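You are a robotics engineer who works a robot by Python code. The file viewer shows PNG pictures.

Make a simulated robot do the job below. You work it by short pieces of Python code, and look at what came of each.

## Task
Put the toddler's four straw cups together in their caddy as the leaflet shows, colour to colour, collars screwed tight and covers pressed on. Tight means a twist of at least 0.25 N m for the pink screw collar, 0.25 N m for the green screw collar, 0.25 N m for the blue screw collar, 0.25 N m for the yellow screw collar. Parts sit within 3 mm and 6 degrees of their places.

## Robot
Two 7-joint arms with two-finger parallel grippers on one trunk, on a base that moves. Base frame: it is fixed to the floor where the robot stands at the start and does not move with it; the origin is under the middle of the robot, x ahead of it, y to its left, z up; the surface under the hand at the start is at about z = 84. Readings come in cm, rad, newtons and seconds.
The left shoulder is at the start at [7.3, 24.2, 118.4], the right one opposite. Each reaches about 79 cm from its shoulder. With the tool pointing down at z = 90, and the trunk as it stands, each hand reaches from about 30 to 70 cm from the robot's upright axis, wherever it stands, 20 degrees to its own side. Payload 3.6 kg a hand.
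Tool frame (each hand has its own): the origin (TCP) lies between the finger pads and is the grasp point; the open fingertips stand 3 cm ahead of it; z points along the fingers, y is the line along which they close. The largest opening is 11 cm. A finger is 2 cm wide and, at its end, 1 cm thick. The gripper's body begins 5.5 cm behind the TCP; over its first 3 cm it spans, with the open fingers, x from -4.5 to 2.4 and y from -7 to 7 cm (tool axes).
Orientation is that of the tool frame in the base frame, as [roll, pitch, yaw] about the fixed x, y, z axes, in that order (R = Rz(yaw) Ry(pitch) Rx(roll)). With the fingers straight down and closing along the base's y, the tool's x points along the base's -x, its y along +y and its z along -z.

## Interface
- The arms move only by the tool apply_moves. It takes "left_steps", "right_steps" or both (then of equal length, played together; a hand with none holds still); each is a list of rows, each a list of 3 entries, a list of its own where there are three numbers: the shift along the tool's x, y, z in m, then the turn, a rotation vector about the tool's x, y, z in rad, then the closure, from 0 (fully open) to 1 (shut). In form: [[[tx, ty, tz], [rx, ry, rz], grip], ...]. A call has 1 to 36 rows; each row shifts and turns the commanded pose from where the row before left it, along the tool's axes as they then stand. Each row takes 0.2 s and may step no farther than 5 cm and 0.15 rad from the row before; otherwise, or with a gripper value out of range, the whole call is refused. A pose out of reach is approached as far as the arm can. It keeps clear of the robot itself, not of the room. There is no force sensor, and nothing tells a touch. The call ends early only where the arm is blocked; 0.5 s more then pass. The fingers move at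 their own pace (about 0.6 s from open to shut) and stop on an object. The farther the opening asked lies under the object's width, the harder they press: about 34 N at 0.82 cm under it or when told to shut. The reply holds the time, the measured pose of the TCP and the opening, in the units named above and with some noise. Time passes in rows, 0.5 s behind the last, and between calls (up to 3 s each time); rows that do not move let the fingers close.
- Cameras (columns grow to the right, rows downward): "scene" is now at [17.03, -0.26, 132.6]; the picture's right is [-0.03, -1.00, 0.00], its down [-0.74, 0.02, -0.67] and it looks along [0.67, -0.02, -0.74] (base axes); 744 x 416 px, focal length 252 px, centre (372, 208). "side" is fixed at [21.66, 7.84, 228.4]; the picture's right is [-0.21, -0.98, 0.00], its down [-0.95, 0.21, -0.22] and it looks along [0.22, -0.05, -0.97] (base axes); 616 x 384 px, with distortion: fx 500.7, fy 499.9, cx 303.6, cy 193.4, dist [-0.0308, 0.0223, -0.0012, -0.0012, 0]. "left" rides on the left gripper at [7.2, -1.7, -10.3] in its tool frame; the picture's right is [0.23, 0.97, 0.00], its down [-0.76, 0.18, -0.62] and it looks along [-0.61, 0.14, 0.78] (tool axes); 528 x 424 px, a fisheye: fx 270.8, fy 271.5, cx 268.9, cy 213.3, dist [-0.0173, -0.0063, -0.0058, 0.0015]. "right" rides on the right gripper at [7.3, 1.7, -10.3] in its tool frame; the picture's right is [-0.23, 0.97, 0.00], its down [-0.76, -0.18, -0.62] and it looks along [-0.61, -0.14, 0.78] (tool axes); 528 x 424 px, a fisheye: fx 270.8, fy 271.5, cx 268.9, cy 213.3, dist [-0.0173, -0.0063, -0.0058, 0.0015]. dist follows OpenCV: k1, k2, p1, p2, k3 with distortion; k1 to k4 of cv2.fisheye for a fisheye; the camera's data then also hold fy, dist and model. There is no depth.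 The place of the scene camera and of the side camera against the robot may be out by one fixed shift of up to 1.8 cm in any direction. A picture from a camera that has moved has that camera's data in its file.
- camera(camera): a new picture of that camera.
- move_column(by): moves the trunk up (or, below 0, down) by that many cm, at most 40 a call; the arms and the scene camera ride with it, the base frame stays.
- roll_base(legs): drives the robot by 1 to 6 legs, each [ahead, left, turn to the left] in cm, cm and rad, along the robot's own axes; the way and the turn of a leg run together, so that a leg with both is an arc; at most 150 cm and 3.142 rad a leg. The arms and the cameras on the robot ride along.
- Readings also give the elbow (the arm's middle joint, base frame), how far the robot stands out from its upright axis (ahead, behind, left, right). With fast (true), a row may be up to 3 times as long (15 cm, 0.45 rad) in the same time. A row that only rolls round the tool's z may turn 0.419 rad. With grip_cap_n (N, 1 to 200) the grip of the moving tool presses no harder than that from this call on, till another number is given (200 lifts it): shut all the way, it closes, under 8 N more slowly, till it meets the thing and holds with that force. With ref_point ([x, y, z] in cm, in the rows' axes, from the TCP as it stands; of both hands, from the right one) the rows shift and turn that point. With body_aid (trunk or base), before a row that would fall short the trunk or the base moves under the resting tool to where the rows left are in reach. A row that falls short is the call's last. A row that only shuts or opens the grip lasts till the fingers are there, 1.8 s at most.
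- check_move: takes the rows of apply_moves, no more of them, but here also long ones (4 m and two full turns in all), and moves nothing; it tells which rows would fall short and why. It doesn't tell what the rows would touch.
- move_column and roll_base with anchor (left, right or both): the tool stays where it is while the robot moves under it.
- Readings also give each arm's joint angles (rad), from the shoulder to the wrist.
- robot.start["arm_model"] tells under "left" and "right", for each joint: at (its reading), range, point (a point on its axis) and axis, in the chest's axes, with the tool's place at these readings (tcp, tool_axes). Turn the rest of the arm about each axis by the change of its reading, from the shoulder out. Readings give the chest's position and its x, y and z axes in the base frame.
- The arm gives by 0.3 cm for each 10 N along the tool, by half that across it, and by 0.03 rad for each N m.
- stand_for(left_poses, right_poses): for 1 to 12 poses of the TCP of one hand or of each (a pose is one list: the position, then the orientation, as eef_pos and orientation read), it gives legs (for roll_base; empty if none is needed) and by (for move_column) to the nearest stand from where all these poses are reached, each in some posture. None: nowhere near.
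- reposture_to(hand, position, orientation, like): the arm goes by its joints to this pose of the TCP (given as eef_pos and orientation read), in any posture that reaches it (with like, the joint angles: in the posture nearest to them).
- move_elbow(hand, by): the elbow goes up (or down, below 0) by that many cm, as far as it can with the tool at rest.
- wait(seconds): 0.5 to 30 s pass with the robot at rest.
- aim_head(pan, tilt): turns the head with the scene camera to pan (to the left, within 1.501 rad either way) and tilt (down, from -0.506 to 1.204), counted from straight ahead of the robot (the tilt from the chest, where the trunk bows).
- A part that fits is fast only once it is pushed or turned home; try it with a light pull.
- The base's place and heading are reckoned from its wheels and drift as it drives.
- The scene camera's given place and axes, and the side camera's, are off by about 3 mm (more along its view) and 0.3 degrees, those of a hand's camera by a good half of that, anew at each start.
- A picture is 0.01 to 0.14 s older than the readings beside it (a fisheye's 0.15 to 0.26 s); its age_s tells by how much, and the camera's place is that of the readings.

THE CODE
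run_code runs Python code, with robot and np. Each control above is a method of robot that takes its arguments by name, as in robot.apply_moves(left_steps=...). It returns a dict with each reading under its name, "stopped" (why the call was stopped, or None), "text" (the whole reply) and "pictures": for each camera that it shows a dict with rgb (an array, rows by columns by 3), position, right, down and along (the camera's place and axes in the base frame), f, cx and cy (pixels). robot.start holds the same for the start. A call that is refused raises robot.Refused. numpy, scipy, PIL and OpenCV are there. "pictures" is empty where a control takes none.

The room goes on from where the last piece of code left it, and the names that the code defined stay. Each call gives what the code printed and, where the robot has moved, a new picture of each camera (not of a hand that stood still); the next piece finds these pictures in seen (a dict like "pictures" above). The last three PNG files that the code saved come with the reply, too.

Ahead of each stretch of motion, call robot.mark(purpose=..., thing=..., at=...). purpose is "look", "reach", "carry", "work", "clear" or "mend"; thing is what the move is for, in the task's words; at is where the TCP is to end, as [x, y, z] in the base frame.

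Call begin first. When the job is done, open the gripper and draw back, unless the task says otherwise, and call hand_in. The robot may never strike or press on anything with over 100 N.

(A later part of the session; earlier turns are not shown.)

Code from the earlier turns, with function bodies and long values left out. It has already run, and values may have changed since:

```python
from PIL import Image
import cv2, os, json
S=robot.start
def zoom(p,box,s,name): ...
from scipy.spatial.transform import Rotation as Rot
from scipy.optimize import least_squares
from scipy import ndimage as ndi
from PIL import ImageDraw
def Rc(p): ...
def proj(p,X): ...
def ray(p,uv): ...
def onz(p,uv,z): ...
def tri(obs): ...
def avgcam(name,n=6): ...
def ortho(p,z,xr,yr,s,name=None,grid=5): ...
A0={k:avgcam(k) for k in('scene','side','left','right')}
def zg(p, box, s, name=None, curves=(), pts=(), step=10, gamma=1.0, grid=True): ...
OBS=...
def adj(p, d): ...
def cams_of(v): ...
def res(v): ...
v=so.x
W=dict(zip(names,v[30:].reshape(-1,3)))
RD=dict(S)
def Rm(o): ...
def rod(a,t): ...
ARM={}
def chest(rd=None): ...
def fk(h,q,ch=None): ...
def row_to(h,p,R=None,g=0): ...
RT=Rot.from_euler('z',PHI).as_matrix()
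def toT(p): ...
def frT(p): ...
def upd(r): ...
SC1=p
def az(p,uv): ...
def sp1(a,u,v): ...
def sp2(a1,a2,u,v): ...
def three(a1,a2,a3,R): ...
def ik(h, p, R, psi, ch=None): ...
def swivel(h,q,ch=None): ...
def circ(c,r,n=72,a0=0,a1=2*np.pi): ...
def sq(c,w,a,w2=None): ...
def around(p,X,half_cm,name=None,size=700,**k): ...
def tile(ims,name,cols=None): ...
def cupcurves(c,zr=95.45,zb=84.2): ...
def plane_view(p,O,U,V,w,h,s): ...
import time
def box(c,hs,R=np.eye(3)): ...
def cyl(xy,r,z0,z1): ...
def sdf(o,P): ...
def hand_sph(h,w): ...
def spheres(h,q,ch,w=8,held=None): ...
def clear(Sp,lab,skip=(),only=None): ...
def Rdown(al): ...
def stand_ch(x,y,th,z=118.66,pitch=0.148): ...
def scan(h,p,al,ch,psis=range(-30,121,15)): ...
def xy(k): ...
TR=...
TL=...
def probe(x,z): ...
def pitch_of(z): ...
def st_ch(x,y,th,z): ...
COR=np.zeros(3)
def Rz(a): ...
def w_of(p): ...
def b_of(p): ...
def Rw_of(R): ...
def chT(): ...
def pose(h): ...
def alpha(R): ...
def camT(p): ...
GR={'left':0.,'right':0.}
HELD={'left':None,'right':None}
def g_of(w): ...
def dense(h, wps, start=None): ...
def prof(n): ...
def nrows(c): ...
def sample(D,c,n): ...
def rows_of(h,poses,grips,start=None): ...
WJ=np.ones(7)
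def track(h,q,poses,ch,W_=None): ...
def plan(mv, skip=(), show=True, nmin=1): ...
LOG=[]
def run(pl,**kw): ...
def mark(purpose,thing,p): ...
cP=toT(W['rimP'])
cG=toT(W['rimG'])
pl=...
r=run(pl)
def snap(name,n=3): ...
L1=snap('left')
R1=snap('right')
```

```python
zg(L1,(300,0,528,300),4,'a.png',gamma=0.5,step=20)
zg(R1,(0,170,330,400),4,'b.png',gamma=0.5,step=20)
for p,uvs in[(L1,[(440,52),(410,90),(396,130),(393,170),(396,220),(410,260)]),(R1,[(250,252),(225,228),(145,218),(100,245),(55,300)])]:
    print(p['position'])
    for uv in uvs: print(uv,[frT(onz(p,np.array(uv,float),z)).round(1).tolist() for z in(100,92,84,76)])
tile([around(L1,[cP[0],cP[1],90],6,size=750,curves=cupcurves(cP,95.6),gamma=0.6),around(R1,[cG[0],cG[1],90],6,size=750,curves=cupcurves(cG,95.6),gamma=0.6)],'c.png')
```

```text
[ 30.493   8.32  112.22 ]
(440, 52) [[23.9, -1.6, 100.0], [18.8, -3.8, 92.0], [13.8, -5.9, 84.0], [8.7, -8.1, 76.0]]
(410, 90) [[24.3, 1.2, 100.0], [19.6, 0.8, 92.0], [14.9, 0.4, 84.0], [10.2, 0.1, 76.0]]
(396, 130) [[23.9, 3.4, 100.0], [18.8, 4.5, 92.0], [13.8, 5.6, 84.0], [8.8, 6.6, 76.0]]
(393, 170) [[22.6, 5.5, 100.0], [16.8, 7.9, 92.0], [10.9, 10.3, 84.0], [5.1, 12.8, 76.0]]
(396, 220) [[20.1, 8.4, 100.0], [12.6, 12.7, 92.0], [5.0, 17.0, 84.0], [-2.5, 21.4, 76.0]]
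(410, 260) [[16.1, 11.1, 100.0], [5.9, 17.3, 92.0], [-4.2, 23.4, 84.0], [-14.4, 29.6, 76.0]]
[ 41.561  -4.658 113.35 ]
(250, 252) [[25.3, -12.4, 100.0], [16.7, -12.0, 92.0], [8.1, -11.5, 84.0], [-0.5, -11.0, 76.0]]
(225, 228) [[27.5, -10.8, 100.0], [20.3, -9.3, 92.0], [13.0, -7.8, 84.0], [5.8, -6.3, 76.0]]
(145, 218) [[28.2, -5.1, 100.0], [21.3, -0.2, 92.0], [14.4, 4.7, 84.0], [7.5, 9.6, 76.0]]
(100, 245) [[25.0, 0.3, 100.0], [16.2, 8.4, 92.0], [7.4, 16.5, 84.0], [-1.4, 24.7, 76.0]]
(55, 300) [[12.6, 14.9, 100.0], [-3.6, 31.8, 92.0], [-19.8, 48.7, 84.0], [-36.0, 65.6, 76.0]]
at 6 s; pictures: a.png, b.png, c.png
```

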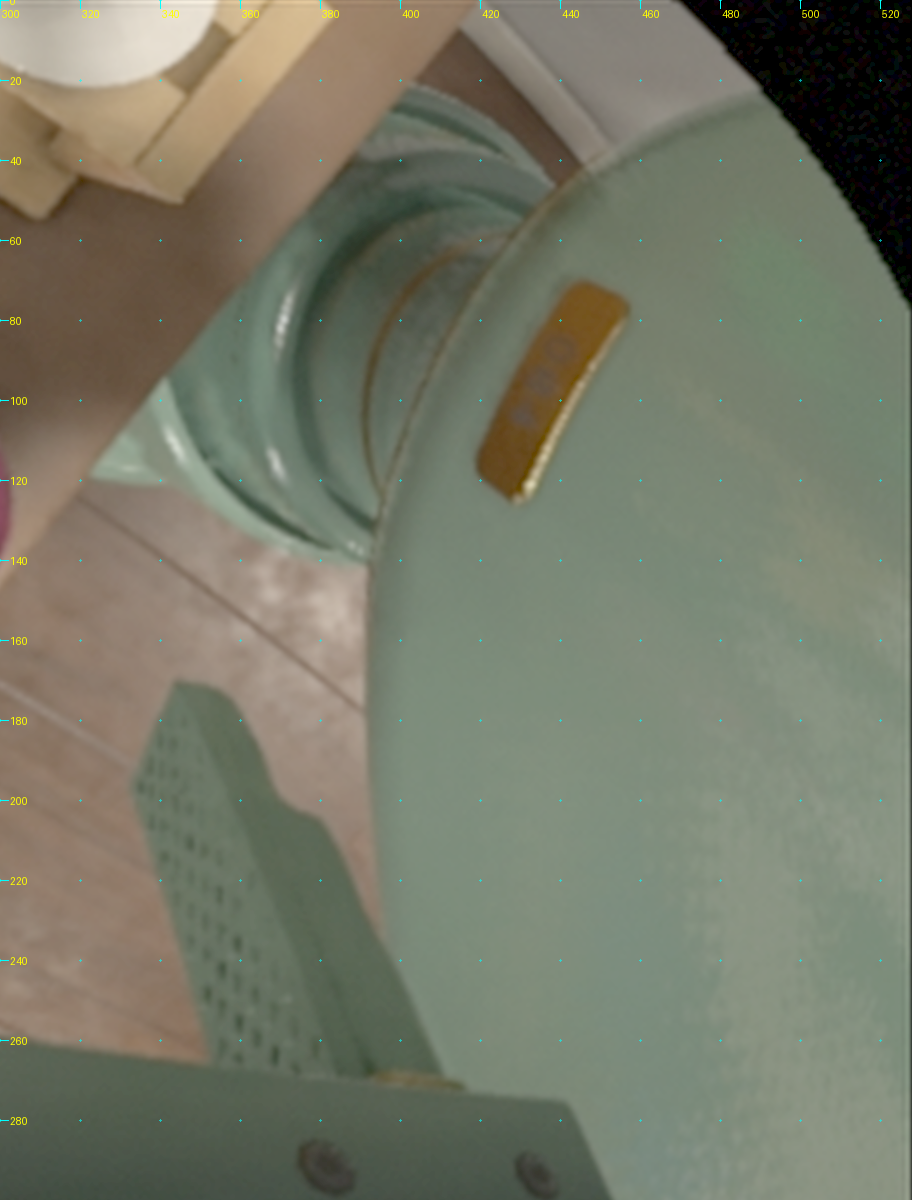

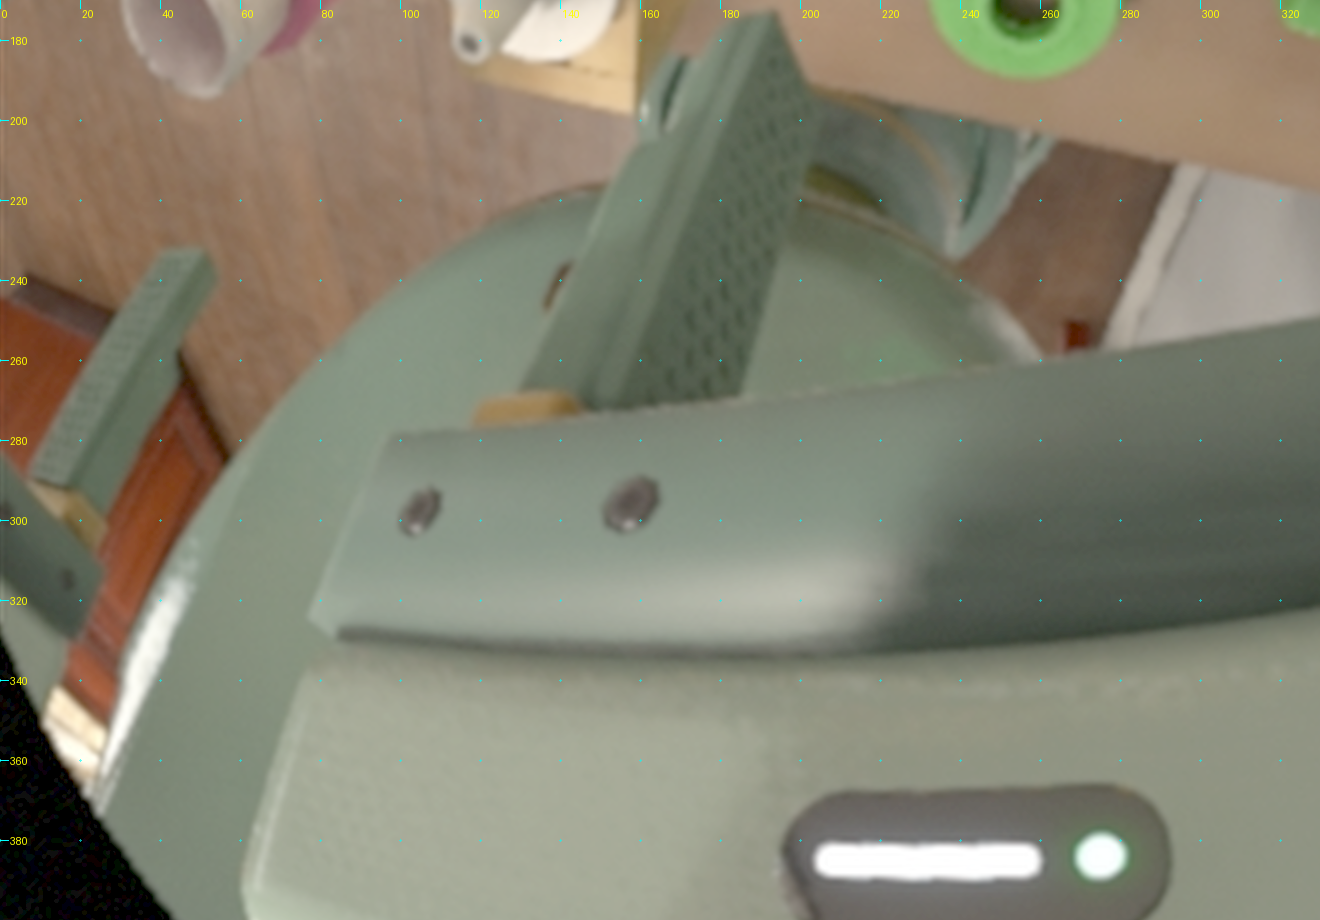

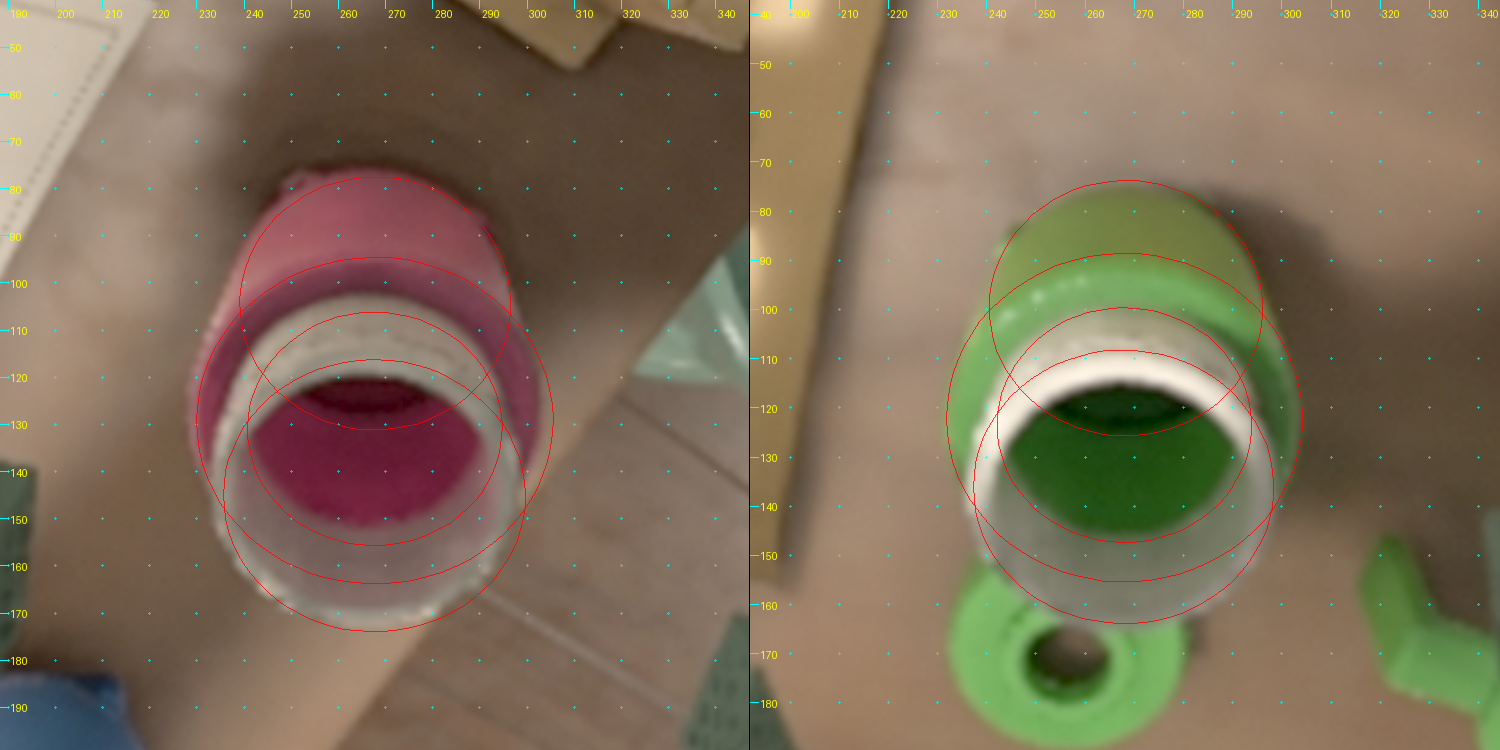

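```python
def edges(p,curve,srch=2.5,minc=5,mode=None):
    # strongest colour step across the projected curve; returns points, normals, strength, index
    uv=proj(p,curve); t=np.gradient(uv,axis=0); t/=np.linalg.norm(t,axis=1,keepdims=True)+1e-9; n=np.c_[t[:,1],-t[:,0]]
    if 'fl' not in p: p['fl']=cv2.GaussianBlur(p['rgb'].astype(np.float32),(0,0),0.6)
    s=np.arange(-srch-.5,srch+.51,.25); pr=0
    for o in(-.7,0,.7):
        Q=(uv+t*o)[:,None]+s[None,:,None]*n[:,None]
        pr=pr+np.stack([ndi.map_coordinates(p['fl'][...,c],[Q[...,1],Q[...,0]],order=1,mode='nearest') for c in range(3)],-1)/3
    d=pr[:,4:]-pr[:,:-4]; ss=s[2:-2]
    g=np.linalg.norm(d,axis=2) if mode is None else d@np.asarray(mode,float)
    i=g.argmax(1); H,Wd=p['rgb'].shape[:2]; off=np.zeros(len(uv)); ok=(i>0)&(i<len(ss)-1)&(g.max(1)>minc)
    for j in np.where(ok)[0]:
        w=np.clip(g[j]-0.7*g[j,i[j]],0,None); w[np.abs(ss-ss[i[j]])>1.3]=0; off[j]=(w*ss).sum()/w.sum()
    E=uv+off[:,None]*n; ok&=(E[:,0]>2)&(E[:,0]<Wd-3)&(E[:,1]>2)&(E[:,1]<H-3)
    if p.get('model')=='fisheye': ok&=np.hypot(E[:,0]-268.9,E[:,1]-213.3)<285
    return E[ok],n[ok],g.max(1)[ok],np.where(ok)[0]
def arc(p,c,r,part,n=40):
    a=np.arctan2(p['position'][1]-c[1],p['position'][0]-c[0])
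    lo,hi={'all':(0,2*np.pi*(1-1/n)),'near':(-1.25,1.25),'far':(np.pi-1.35,np.pi+1.35)}[part] if isinstance(part,str) else np.radians(part)
    return a+np.linspace(lo,hi,n)
def cpts(c,r,a): return np.stack([c[0]+r*np.cos(a),c[1]+r*np.sin(a),np.full(len(a),c[2])],1)
def rawT(p,name):
    q=camT(p); q.pop('all',None); q['name']=name; return q
IM={'L0':rawT(A0['left'],'left'),'R0':rawT(A0['right'],'right'),'L1':L1,'R1':R1,'S0':rawT(A0['side'],'side'),'C0':rawT(A0['scene'],'scene')}
CAL={'left':v[12:18].copy(),'right':v[18:24].copy(),'scene':v[:6].copy(),'side':v[6:12].copy()}
SH={'scene':toT(v[24:27]),'side':toT(v[27:30])}
def cal(p,CAL_=None,SH_=None):
    CAL_=CAL_ or CAL; SH_=SH_ or SH
    if 'fl' not in p: p['fl']=cv2.GaussianBlur(p['rgb'].astype(np.float32),(0,0),0.6)
    q=adj(p,CAL_[p['name']])
    if p['name'] in SH_: q['position']=q['position']+SH_[p['name']]
    return q
POS={k:toT(W[k])[:2] for k in W}
DIM=dict(disc_r=2.2,disc_z=94.65,rim_r=2.15,rim_z=95.6,rin_r=1.82,hole_r=0.9,boss_z=86.85,col_r=2.65,col_z=86.4,ring_r=2.85,ring_i=2.3,ring_z=88.4,cov_r=1.85,cov_z=86.8,body_r=2.85,bot_z=85.4,nb_z=92.7)
FT={'d':[('disc_r','disc_z','all')],'rim':[('rim_r','rim_z','far'),('rin_r','rim_z','near'),('body_r','bot_z',(-55,55))],'col':[('hole_r','boss_z','near'),('col_r','col_z','far')],'h':[('ring_r','ring_z','far'),('ring_i','ring_z','near')],'cov':[('cov_r','cov_z','far')]}
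def ftype(k): return 'd' if k[0]=='d' else 'h' if k[0]=='h' else k[:3]
VIS={'L0':'d2 d3 rimB colB','R0':'d2 d3 d4 rimG rimY colY hY hG covG covB','L1':'rimP','R1':'d1 d2 rimG hY covG rimP',
     'S0':'d1 d2 d3 d4 rimY rimP colG hG hB hP covG covB covY colP covP colB','C0':'d1 d2 d3 d4 rimY rimG rimB rimP colY colG hY hG covG colB'}
def curves_of(p,k,POS_=None,DIM_=None):
    POS_=POS_ or POS; DIM_=DIM_ or DIM; out=[]
    for r,z,part in FT[ftype(k)]:
        c=np.r_[POS_[k],DIM_[z]]; out.append(cpts(c,DIM_[r],arc(p,c,DIM_[r],part)))
    return out
ims=[]
for nm,k in[('R1','d2'),('R1','hY'),('R1','covG'),('R1','rimP'),('R0','colY'),('R0','hY'),('L0','colB'),('L0','d2'),('L1','rimP'),('R1','rimG'),('R0','covG'),('R1','colG')]:
    p=cal(IM[nm]); cs=curves_of(p,k); ims.append(around(p,cs[0].mean(0)*[0,0,1]+np.r_[POS[k],0],4.5,size=370,curves=cs,gamma=0.7,grid=False))
tile(ims,'a.png',4)
```

```text
at 6 s; pictures: a.png
```

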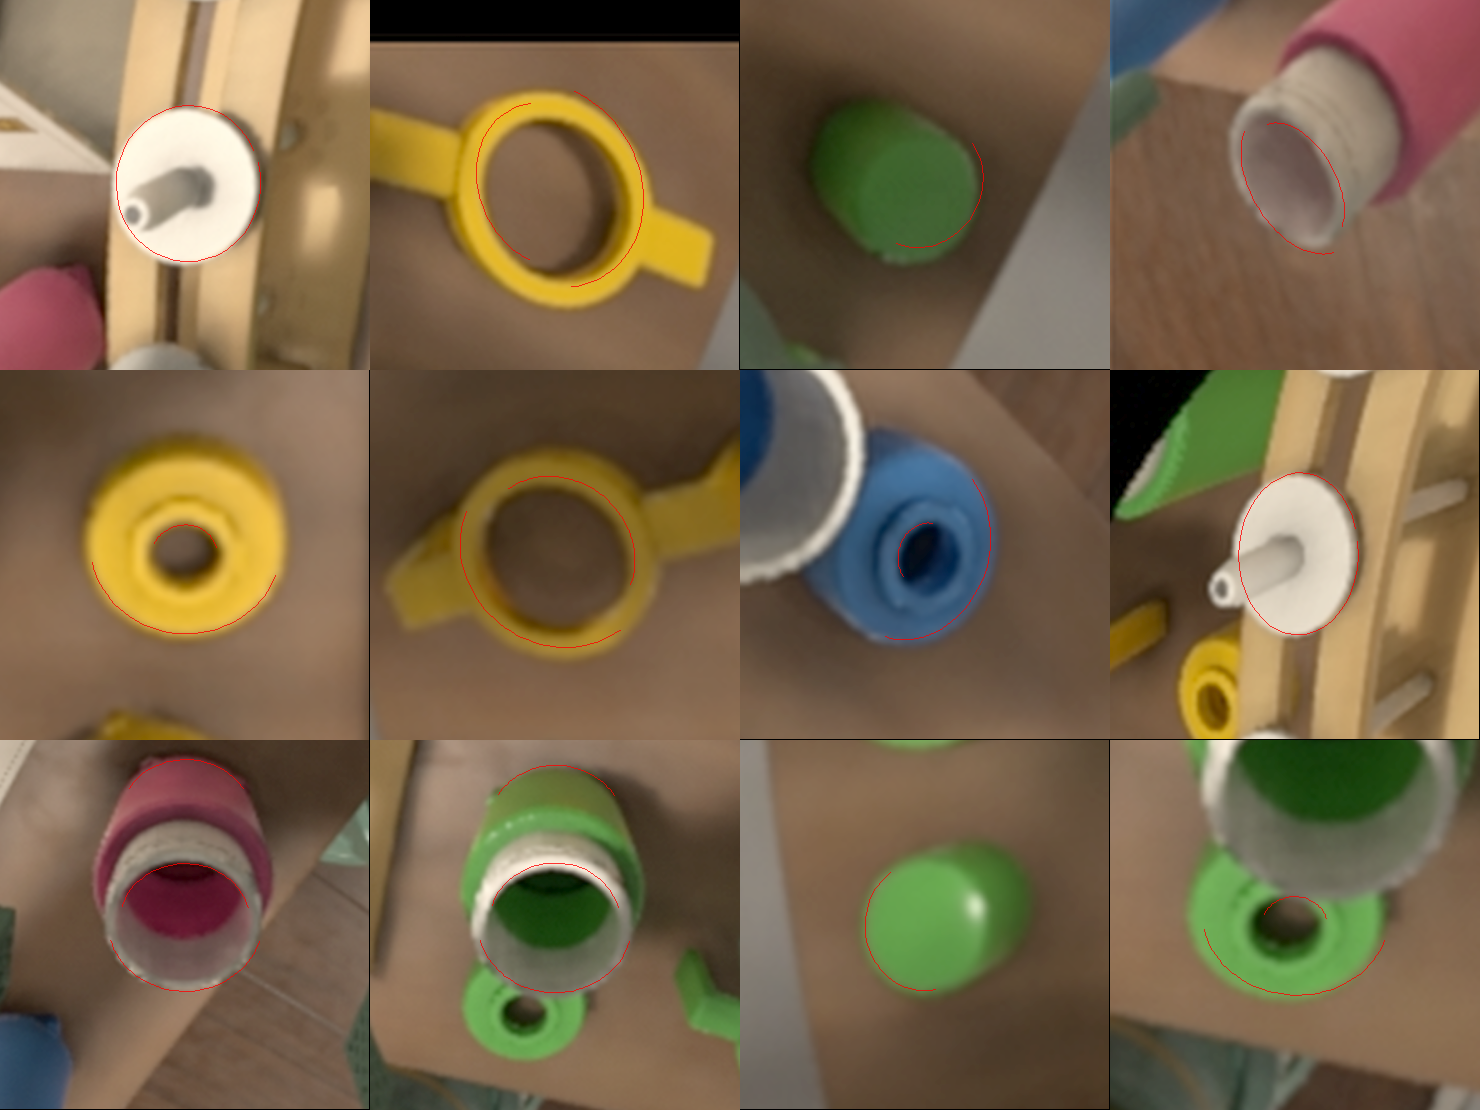

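```python
DIM.update(ring_r=3.05,ring_i=2.25,col_r=2.7)
for k in('hY',): POS[k]=POS[k]+[-0.1,-0.1]
PTOBS=[(k,{'side':'S0','scene':'C0','left':'L0','right':'R0'}[c],uv) for k in OBS for c,uv in OBS[k] if k[0]=='s' or k[:2] in('lf','rk','ta','ca')]
XP={k:toT(W[k]) for k,_,_ in PTOBS}
def collect(srch,VIS_=None):
    E=[]
    for nm,ks in (VIS_ or VIS).items():
        p=cal(IM[nm])
        for k in ks.split():
            for r,z,part in FT[ftype(k)]:
                c=np.r_[POS[k],DIM[z]]; a=arc(p,c,DIM[r],part); e,n,g,i=edges(p,cpts(c,DIM[r],a),srch)
                if len(e)>5: E.append((nm,k,r,z,a[i],e,n))
    return E
def bundle(E,extra=None):
    ks=sorted({e[1] for e in E}); ds=sorted({e[2] for e in E}|{e[3] for e in E}); xs=list(XP); cn=['left','right','scene','side']
    x0=np.r_[np.concatenate([CAL[c] for c in cn]),SH['scene'],SH['side'],np.concatenate([POS[k] for k in ks]),[DIM[d] for d in ds],np.concatenate([XP[k] for k in xs])]
    def un(x):
        C={c:x[6*i:6*i+6] for i,c in enumerate(cn)}; Sh={'scene':x[24:27],'side':x[27:30]}; o=30
        P=dict(zip(ks,x[o:o+2*len(ks)].reshape(-1,2))); o+=2*len(ks); D=dict(zip(ds,x[o:o+len(ds)])); o+=len(ds)
        return C,Sh,P,D,dict(zip(xs,x[o:].reshape(-1,3)))
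    def f(x,parts=False):
        C,Sh,P,D,X=un(x); cams={nm:cal(IM[nm],C,Sh) for nm in {e[0] for e in E}|{o[1] for o in PTOBS}}; r=[]
        for nm,k,rr,z,a,e,n in E:
            r.append(((proj(cams[nm],cpts(np.r_[P[k],D[z]],D[rr],a))-e)*n).sum(1)/0.4)
        if parts: return r
        r=[np.sign(q)*np.sqrt(np.log1p(q*q))*np.sqrt(5/40) for q in r]
        for k,nm,uv in PTOBS:
            q=(proj(cams[nm],X[k])-uv)/0.5; r.append(np.sign(q)*np.sqrt(np.log1p(q*q)))
        for c in cn:
            sp,sr=(0.17,0.003) if c in ARM else (0.3,0.0052); r+=[C[c][:3]/sp*1.3,C[c][3:]/sr*1.3]
        r+=[Sh['scene']/.8,Sh['side']/.8,np.array([D[d]-DIM[d] for d in ds])/0.3]
        return np.concatenate(r)
    so=least_squares(f,x0,x_scale='jac',max_nfev=25); C,Sh,P,D,X=un(so.x)
    CAL.update(C);SH.update(Sh);POS.update(P);DIM.update(D);XP.update(X)
    cov=np.linalg.inv(so.jac.T@so.jac); return f(so.x,True),np.sqrt(np.diag(cov))
t0=time.time()
for s in(3.5,2.5,1.5):
    E=collect(s); rs,sd=bundle(E)
print(time.time()-t0,CAL,SH,sd[:12]); print({k:round(float(x),2) for k,x in DIM.items()}); print({k:POS[k] for k in sorted({e[1] for e in E})})
print([(e[0],e[1],e[2],round(float(np.median(r))*.4,1),round(float(np.median(np.abs(r)))*.4,1)) for e,r in zip(E,rs) if np.median(np.abs(r))>1])
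print(XP)
```

```text
152.60261583328247 {'left': array([-0.022,  0.032,  0.122,  0.001,  0.001, -0.004]), 'right': array([-0.058,  0.039, -0.047, -0.001, -0.002,  0.002]), 'scene': array([ 0.013,  0.018,  0.104,  0.007, -0.005, -0.001]), 'side': array([-0.027,  0.014,  0.106,  0.002, -0.002, -0.003])} {'scene': array([ 0.701, -0.025, -1.069]), 'side': array([ 0.119,  0.33 , -1.282])} [0.04  0.059 0.065 0.002 0.001 0.001 0.031 0.056 0.063 0.001 0.001 0.001]
{'disc_r': 2.15, 'disc_z': 94.93, 'rim_r': 2.17, 'rim_z': 95.79, 'rin_r': 1.83, 'hole_r': 1.03, 'boss_z': 87.15, 'col_r': 2.65, 'col_z': 86.65, 'ring_r': 2.89, 'ring_i': 2.24, 'ring_z': 89.17, 'cov_r': 1.88, 'cov_z': 87.49, 'body_r': 2.82, 'bot_z': 85.24, 'nb_z': 92.7}
{'colB': array([25.756, 41.154]), 'colG': array([26.389, -7.128]), 'colP': array([57.962, 24.069]), 'colY': array([46.606, -5.791]), 'covB': array([ 63.81 , -14.091]), 'covG': array([ 37.066, -20.756]), 'covP': array([58.262, 35.964]), 'covY': array([ 72.394, -14.077]), 'd1': array([29.391,  4.197]), 'd2': array([36.311,  3.902]), 'd3': array([43.533,  4.147]), 'd4': array([50.103,  4.282]), 'hB': array([ 65.155, -21.766]), 'hG': array([ 29.463, -18.984]), 'hP': array([62.848, 48.232]), 'hY': array([ 45.635, -17.27 ]), 'rimB': array([27.098, 29.946]), 'rimG': array([34.282, -6.35 ]), 'rimP': array([26.46 , 14.699]), 'rimY': array([55.725, -7.184])}
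[('R0', 'd2', 'disc_r', -0.1, 0.4), ('R0', 'rimG', 'body_r', 0.8, 0.8), ('R0', 'hY', 'ring_r', 0.2, 0.7), ('R0', 'hY', 'ring_i', 0.1, 0.6), ('R1', 'd1', 'disc_r', 0.2, 0.6), ('R1', 'd2', 'disc_r', 0.1, 0.5), ('R1', 'rimP', 'rim_r', 0.6, 0.7), ('R1', 'rimP', 'body_r', 0.6, 0.6), ('S0', 'rimP', 'rim_r', 1.0, 1.1), ('S0', 'rimP', 'body_r', -0.9, 0.9), ('C0', 'hY', 'ring_i', -0.1, 0.6)]
{'s1': array([29.33 ,  4.158, 97.769]), 's2': array([36.263,  3.913, 97.715]), 's3': array([43.534,  4.152, 97.718]), 's4': array([50.117,  4.261, 97.659]), 'tagB': array([64.821,  8.438, 86.91 ]), 'lfBR': array([33.752, 11.485, 84.639]), 'lfTR': array([ 48.865,  11.284, 110.504]), 'lfBL': array([33.978, 53.131, 84.907]), 'rkFR': array([54.433,  1.756, 94.184]), 'rkFL': array([54.335,  6.532, 94.262]), 'rkNL': array([25.734,  6.531, 93.535]), 'rkNR': array([25.574,  1.727, 94.524]), 'rkB': array([25.673,  8.063, 84.892]), 'cadFR': array([73.963, -9.172, 87.1  ])}
at 6 s; pictures: none, as the robot has not moved
```

```python
def polar(p,c,z,a0,a1,r0=2.3,r1=3.9,sa=7,gamma=0.6):
    a=np.radians(np.arange(a0,a1,1/sa)); sr=sa*57.3/3; r=np.arange(r1,r0,-1/sr)
    X=np.stack([c[0]+r[:,None]*np.cos(a),c[1]+r[:,None]*np.sin(a),np.full((len(r),len(a)),z)],-1)
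    uv=proj(p,X).astype(np.float32); im=cv2.remap(p['rgb'],uv[...,0],uv[...,1],cv2.INTER_LANCZOS4)
    im=Image.fromarray((255*(im/255.)**gamma).astype(np.uint8)); d=ImageDraw.Draw(im)
    for t in range(int(np.ceil(a0/10)*10),int(a1),10): u=(t-a0)*sa; d.line([(u,0),(u,10)],fill=(0,255,255)); d.text((u+2,10),str(t),fill=(255,255,0))
    for rr in(2.5,3,3.5): d.line([(0,(r1-rr)*sr),(10,(r1-rr)*sr)],fill=(0,255,255))
    return im
IM['C1']=rawT(SC1,'scene')
def pol(nm,k,z=85.1):
    p=cal(IM[nm]); c=POS[k]; a=np.degrees(np.arctan2(p['position'][1]-c[1],p['position'][0]-c[0])); return polar(p,c,z,a-95,a+95)
tile([pol('L1','rimP'),pol('R1','rimP'),pol('C0','rimP'),pol('R1','rimG'),pol('C0','rimG')],'a.png',1)
```

```text
at 6 s; pictures: a.png
```

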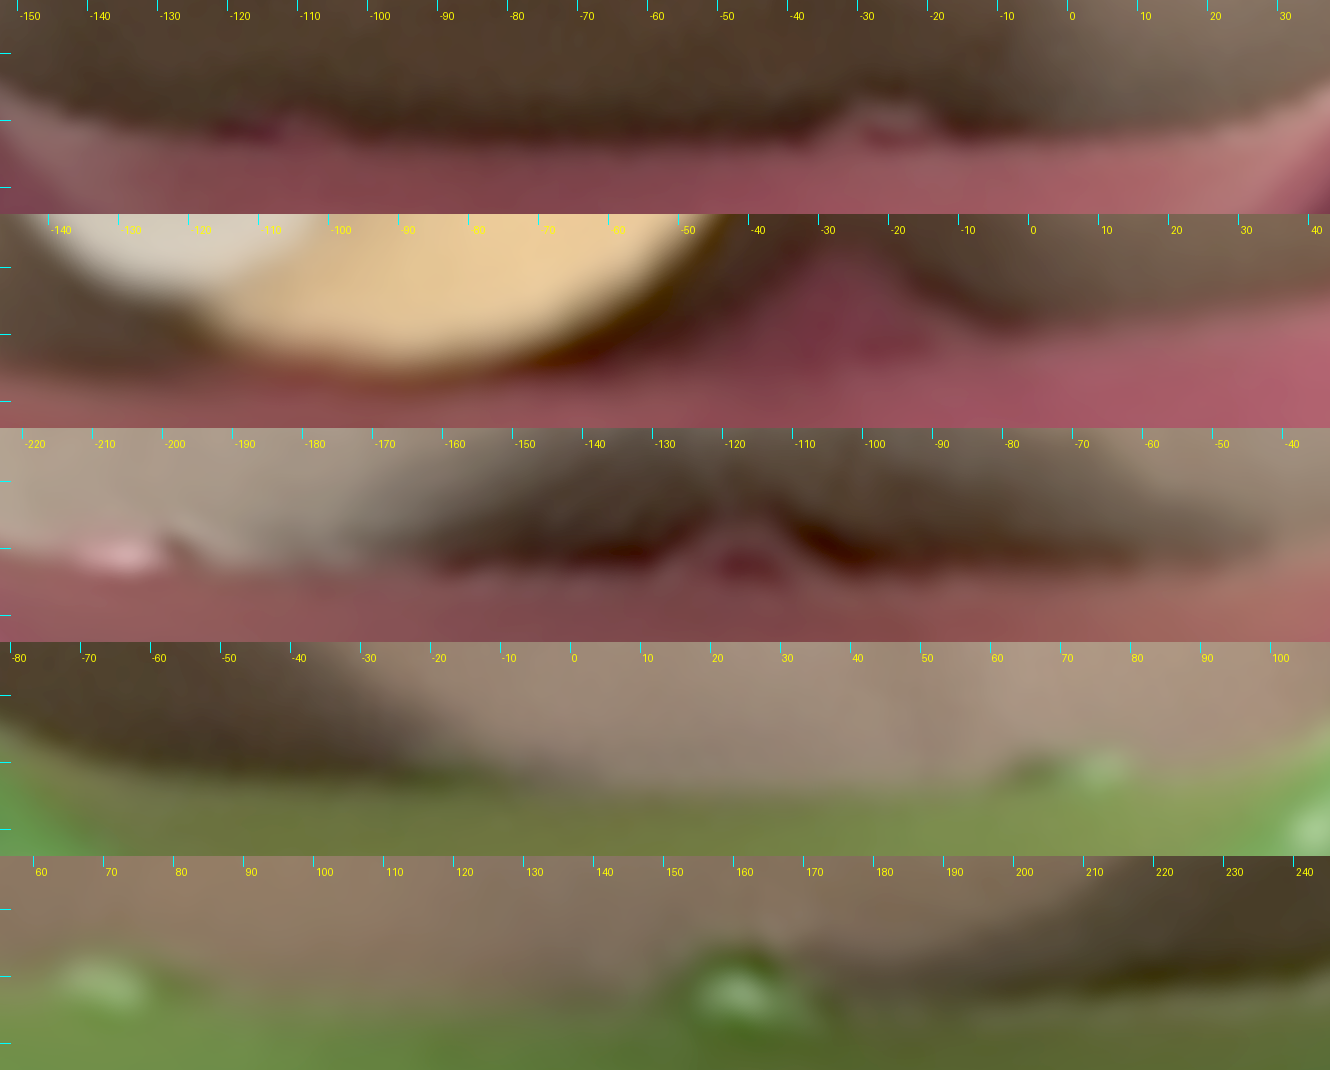

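```python
FACE=dict(P=20.0,G=27.0,B=33.,Y=-24.)
pl=plan({'left':dict(w=[(list(POS['rimP'])+[92.7],-70.0,0,.6)]),'right':dict(w=[(list(POS['rimG'])+[92.7],27.0,0,.6)])},skip=('cupP','cupG'))
mark('reach','pink cup and green cup',list(POS['rimP'])+[92.7])
r=run(pl)
L2=snap('left'); R2=snap('right')
tile([around(cal(L2),list(POS['rimP'])+[91],6,size=750,curves=curves_of(cal(L2),'rimP'),gamma=0.6),around(cal(R2),list(POS['rimG'])+[91],6,size=750,curves=curves_of(cal(R2),'rimG'),gamma=0.6)],'c.png')
```

```text
left (8.77, 's1', 'wrist') row 7 of 7
  left (4.89, 's1', 'cam') row 7 of 7
  left (4.81, 'leaflet', 'finger') row 7 of 7
  left q end [ 1.323  0.518 -1.485  2.392 -2.644  2.164 -0.356] swivel [104, 104, 104, 104, 104, 104, 105, 105] miss 0.00
  right (4.21, 'wallR', 'upper') row 1 of 7
  right (4.28, 's2', 'hand') row 7 of 7
  right (2.61, 'rack', 'finger') row 6 of 7
  right q end [ 1.623  0.701 -1.746  2.372 -2.336  1.758  0.886] swivel [88, 87, 87, 87, 87, 87, 87, 87] miss 0.00
  arm to arm 4.8
  check: every row is in reach
left at [26.208 14.805 92.68 ] al -69.9 err [-0.252  0.106 -0.02 ] [-0.29 -0.2   0.12] w 8.21 q [1.361, 0.527, -1.525, 2.403, -2.602, 2.103, -0.302] sw 103
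right at [34.414 -6.242 92.69 ] al 27.2 err [ 0.133  0.108 -0.01 ] [ 0.02 -0.12  0.17] w 8.2 q [1.635, 0.698, -1.761, 2.37, -2.33, 1.745, 0.892] sw 87
at 8 s; pictures: scene, right, left, side, c.png
```

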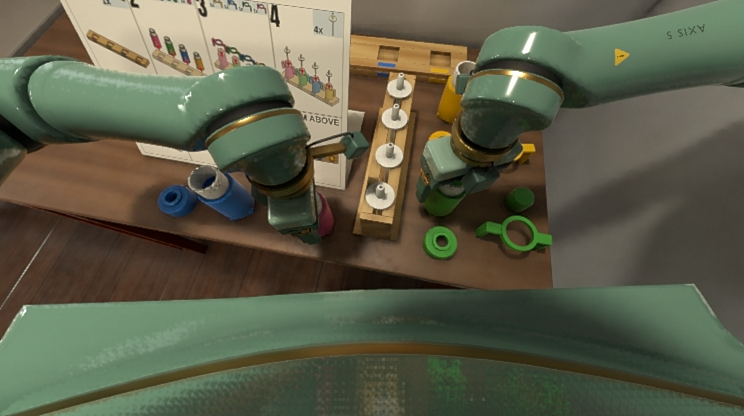

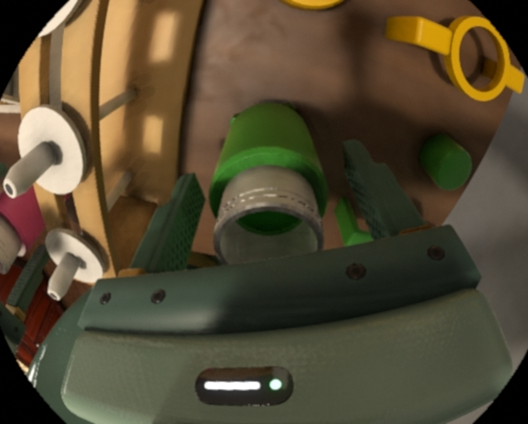

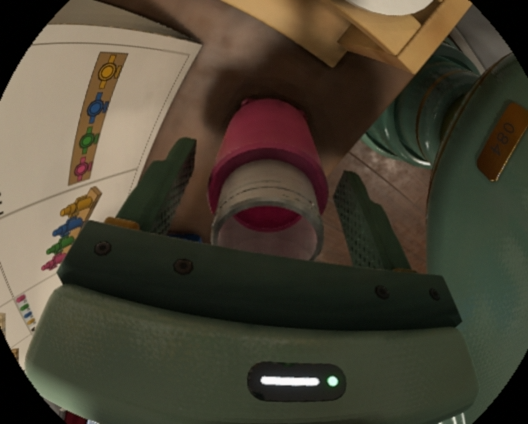

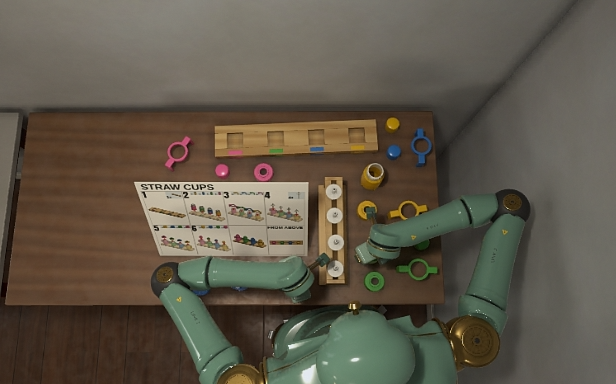

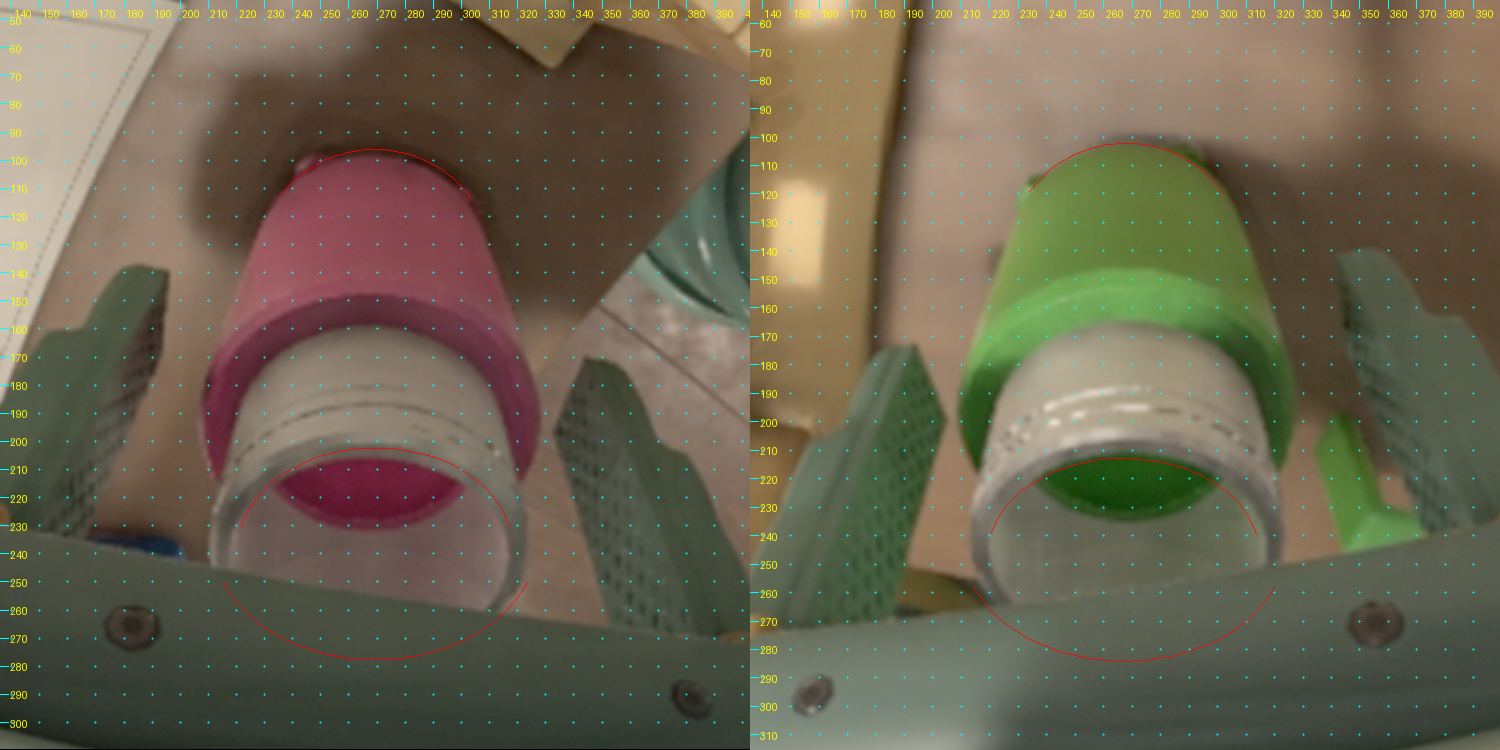

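```python
def fit(p,feats,c0,free=(0,1),srchs=(5,3,1.5,1.5),show=True):
    # feats: (radius, height, part[, mode]); c0=(x,y,dz) in p's frame
    c=np.array(list(c0)+[0.]*(3-len(c0)),float); free=list(free)
    for s in srchs:
        E=[]
        for ft in feats:
            r,z,part=ft[:3]; cc=c+[0,0,z]; a=arc(p,cc,r,part); e,n,g,i=edges(p,cpts(cc,r,a),s,mode=ft[3] if len(ft)>3 else None); E.append((r,z,a[i],e,n))
        def f(x,parts=False):
            cc=c.copy(); cc[free]=x; o=[((proj(p,cpts(cc+[0,0,z],r,a))-e)*n).sum(1) for r,z,a,e,n in E]
            return o if parts else np.concatenate(o)
        so=least_squares(f,c[free],loss='cauchy',f_scale=0.5); c[free]=so.x
    if show: print('  fit',c,[(len(o),round(float(np.median(o)),1),round(float(np.median(np.abs(o))),1)) if len(o) else None for o in f(so.x,True)])
    return c
def fcurves(p,feats,c): return [cpts(c+[0,0,ft[1]],ft[0],arc(p,c+[0,0,ft[1]],ft[0],ft[2])) for ft in feats]
def intool(p,X): t,R=p['tool']; return (np.asarray(X)-t)@R
def CUPF(): return [(DIM['rin_r'],DIM['rim_z'],'near'),(DIM['body_r'],DIM['bot_z'],(-22,22)),(2.03,92.95,(-60,60)),(1.83,92.95,(130,230))]
ims=[]
for p,k in[(L2,'rimP'),(R2,'rimG'),(L1,'rimP'),(R1,'rimG')]:
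    q=cal(p); c=fit(q,CUPF(),POS[k]); print(k,c[:2]-POS[k],intool(p,c+[0,0,91]))
    ims.append(around(q,c+[0,0,91],5,size=700,curves=fcurves(q,CUPF(),c),gamma=0.6))
tile(ims,'a.png',2)
```

```text
fit [26.516 14.912  0.   ] [(26, 0.1, 0.2), (40, 0.0, 0.1), (7, 0.1, 0.1), (22, 0.9, 0.9)]
rimP [0.056 0.212] [-0.004 -0.323  1.681]
  fit [34.408 -6.415  0.   ] [(34, -0.4, 0.4), (12, -0.7, 0.8), (29, 0.8, 0.8), (11, 0.9, 0.9)]
rimG [ 0.126 -0.065] [-0.088  0.15   1.69 ]
  fit [26.461 14.713  0.   ] [(38, 0.2, 0.2), (40, -0.1, 0.1), (14, 1.1, 1.1), (40, 0.3, 0.3)]
rimP [0.001 0.014] [-0.182 -0.202 10.95 ]
  fit [34.263 -6.358  0.   ] [(40, 0.1, 0.1), (30, 0.1, 0.1), (23, 0.6, 0.6), (40, 0.5, 0.5)]
rimG [-0.018 -0.008] [ 0.14  -0.019 12.11 ]
at 8 s; pictures: a.png
```

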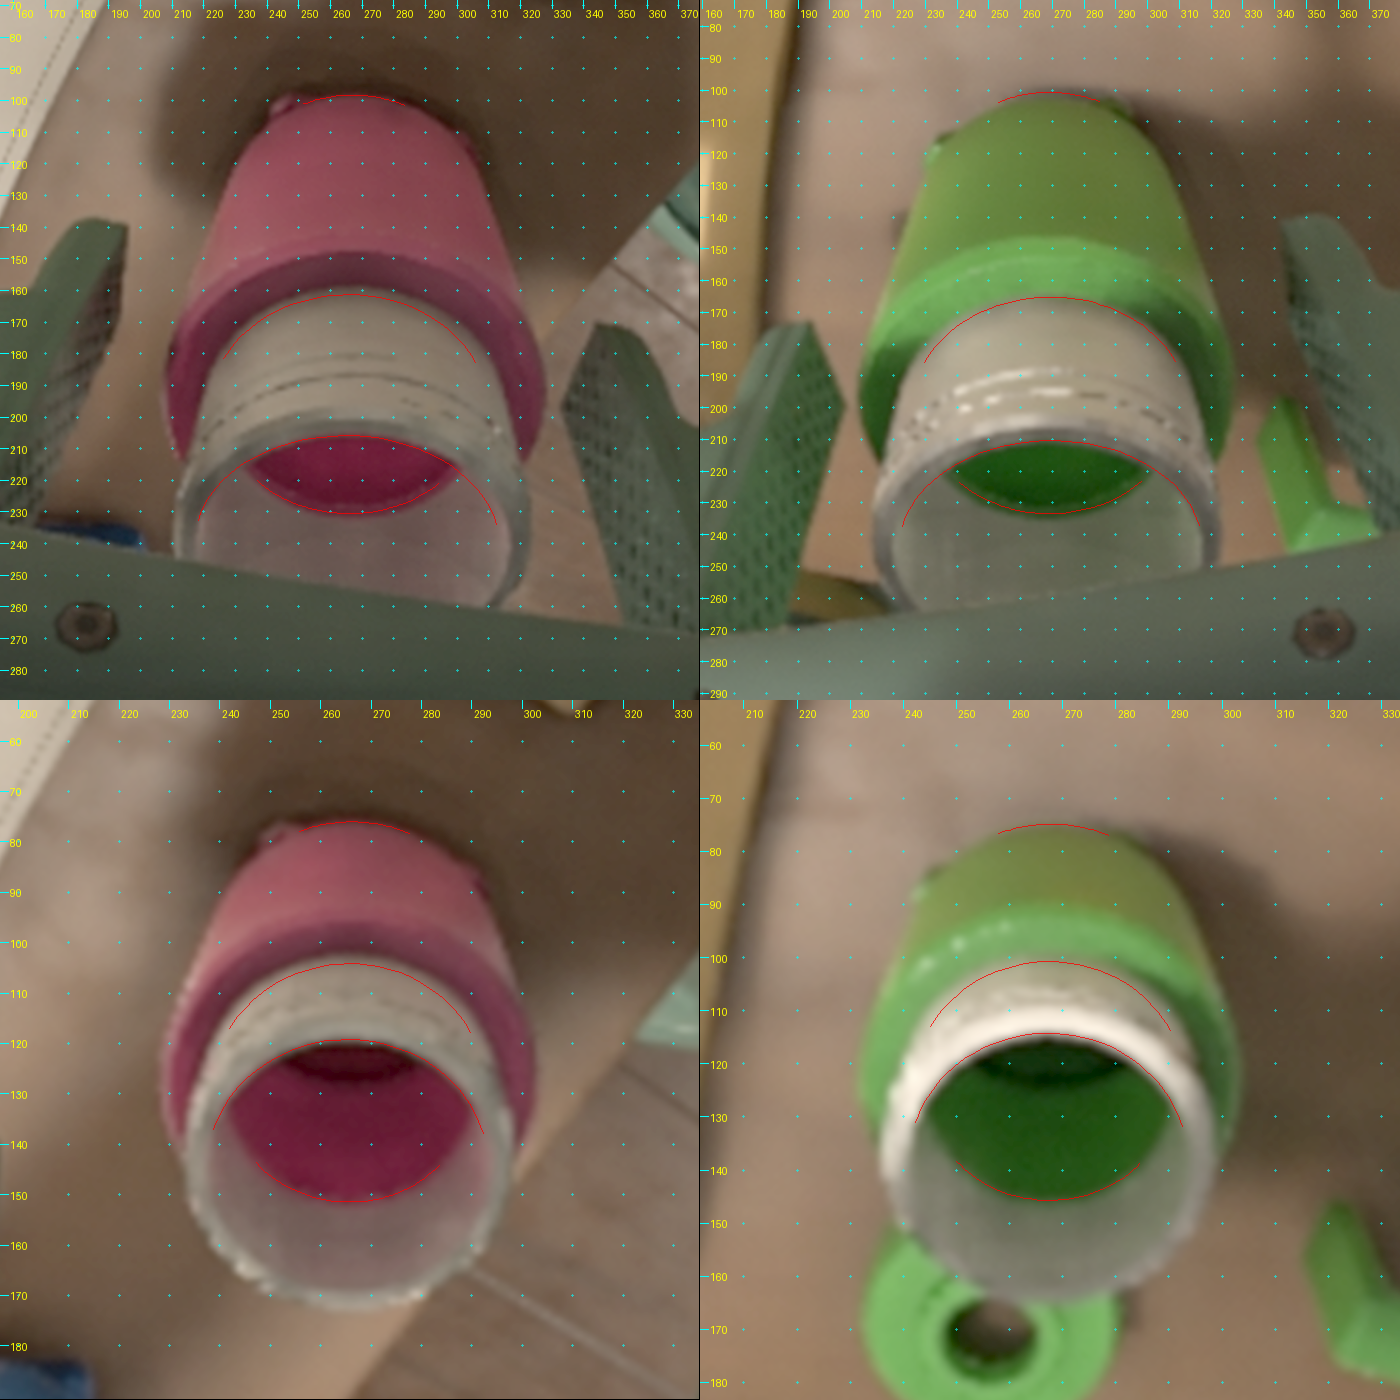

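```python
IM['L0']['tool']=(toT(S['left_eef_pos']),RT.T@Rm(S['left_orientation'])); IM['R0']['tool']=(toT(S['right_eef_pos']),RT.T@Rm(S['right_orientation']))
for h,ps in[('left',[IM['L0'],L1,L2]),('right',[IM['R0'],R1,R2])]:
    qs=[S[h+'_joint angles']]+[l[4] for l in LOG if l[0]==h]
    for p,q in zip(ps,qs):
        t,R=p['tool']; t2,R2_,_,_=fk(h,q,(toT([5.32,0,118.7]),RT.T@Rot.from_euler('y',0.148).as_matrix()))
        print(h,'cam in reading',(p['position']-t)@R,Rot.from_matrix(Rc(p)@R).as_rotvec().round(4),'| in FK',(p['position']-t2)@R2_,Rot.from_matrix(Rc(p)@R2_).as_rotvec().round(4),'| read-FK',t-t2)
```

```text
left cam in reading [  7.238  -1.881 -10.522] [ 0.567  0.447 -1.288] | in FK [  7.077  -1.757 -10.383] [ 0.567  0.449 -1.287] | read-FK [ 0.15   0.156 -0.127]
left cam in reading [  7.135  -1.662 -10.305] [ 0.568  0.449 -1.284] | in FK [  7.268  -1.784 -10.282] [ 0.57   0.45  -1.285] | read-FK [ 0.147 -0.072 -0.011]
left cam in reading [  7.287  -1.838 -10.414] [ 0.568  0.452 -1.286] | in FK [  7.219  -1.791 -10.501] [ 0.567  0.452 -1.287] | read-FK [-0.057  0.039  0.077]
right cam in reading [  7.301   1.69  -10.361] [ 0.477  0.603 -1.724] | in FK [  7.187   1.718 -10.176] [ 0.476  0.603 -1.726] | read-FK [ 0.096  0.033 -0.192]
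right cam in reading [  7.265   1.757 -10.29 ] [ 0.478  0.6   -1.724] | in FK [  7.279   1.751 -10.252] [ 0.479  0.604 -1.722] | read-FK [-0.023  0.013 -0.016]
right cam in reading [  7.168   1.847 -10.255] [ 0.479  0.602 -1.724] | in FK [  7.26    1.782 -10.362] [ 0.477  0.602 -1.723] | read-FK [0.054 0.114 0.104]
at 8 s; pictures: none, as the robot has not moved
```

```python
CT={'left':(np.array([7.20,-1.785,-10.40]),Rot.from_rotvec([0.5678,0.4498,-1.286]).as_matrix()),'right':(np.array([7.245,1.755,-10.28]),Rot.from_rotvec([0.4777,0.6022,-1.7238]).as_matrix())}
def tool_from_cam(p):
    c,M=CT[p['name']]; R=Rc(p).T@M; return p['position']-R@c,R
def tcam(p):
    # the hand camera in level tool axes: x as the tool's, y = -tool y, z up, origin at the TCP
    c,M=CT[p['name']]; F=np.diag([1,-1,-1.]); q=dict(p); q['position']=F@c; q['right'],q['down'],q['along']=M@F
    return cal(q)
def step(mv,n=1,**kw):
    # mv: {hand: list of (shift cm in tool axes, turn, opening or None)}
    st={}
    for h,L in mv.items():
        st[h+'_steps']=[]
        for d,t,w in L:
            if w is not None: GR[h]=g_of(w)
            st[h+'_steps'].append([(np.array(d,float)/100).tolist(),list(map(float,t)),GR[h]])
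    before={h:pose(h) for h in mv}
    r=upd(robot.apply_moves(**st,**kw))
    if r['stopped']: print('STOPPED',r['stopped'])
    for h in mv:
        p,R=pose(h); print(h,'at',p,'al %.1f'%alpha(R),'moved',p-before[h][0],'tilt',np.degrees(Rot.from_matrix(R@Rdown(alpha(R)).T).as_rotvec()[:2]).round(2),'w',RD[h+'_gripper_width'],'q',RD[h+'_joint angles'])
    return r
O=[0,0,0]
mark('reach','pink cup and green cup',list(POS['rimP'])+[92.7])
r=step({'left':[([0,-.27,0],O,7),(O,O,0)],'right':[([0,0,0],O,7),(O,O,0)]})
L3=snap('left'); R3=snap('right')
ims=[]
for p in(L3,R3):
    q=tcam(p); c=fit(q,CUPF(),[0,0,-92.7]); print(tool_from_cam(p)[0],p['tool'][0])
    ims.append(around(q,c+[0,0,91],5.5,size=700,curves=fcurves(q,CUPF(),c),gamma=0.6))
tile(ims,'a.png',2)
```

```text
left at [26.662 14.882 92.65 ] al -69.9 moved [ 0.454  0.077 -0.03 ] tilt [-0.23 -0.05] w 5.73 q [1.363, 0.534, -1.522, 2.393, -2.595, 2.096, -0.314]
right at [34.402 -6.234 92.74 ] al 27.2 moved [-0.012  0.008  0.05 ] tilt [ 0.07 -0.22] w 5.74 q [1.637, 0.698, -1.759, 2.372, -2.33, 1.745, 0.894]
  fit [ -0.085   0.054 -92.7  ] [(15, 0.6, 0.6), (40, 0.2, 0.2), (16, -0.1, 0.5), (30, 0.5, 0.5)]
[26.623 14.937 92.804] [26.662 14.882 92.65 ]
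  fit [  0.093  -0.098 -92.7  ] [(6, 0.1, 0.2), (24, 0.3, 0.4), (37, -0.4, 0.5), (4, -0.9, 0.9)]
[34.374 -6.362 92.71 ] [34.402 -6.234 92.74 ]
at 9 s; pictures: scene, right, left, side, a.png
```

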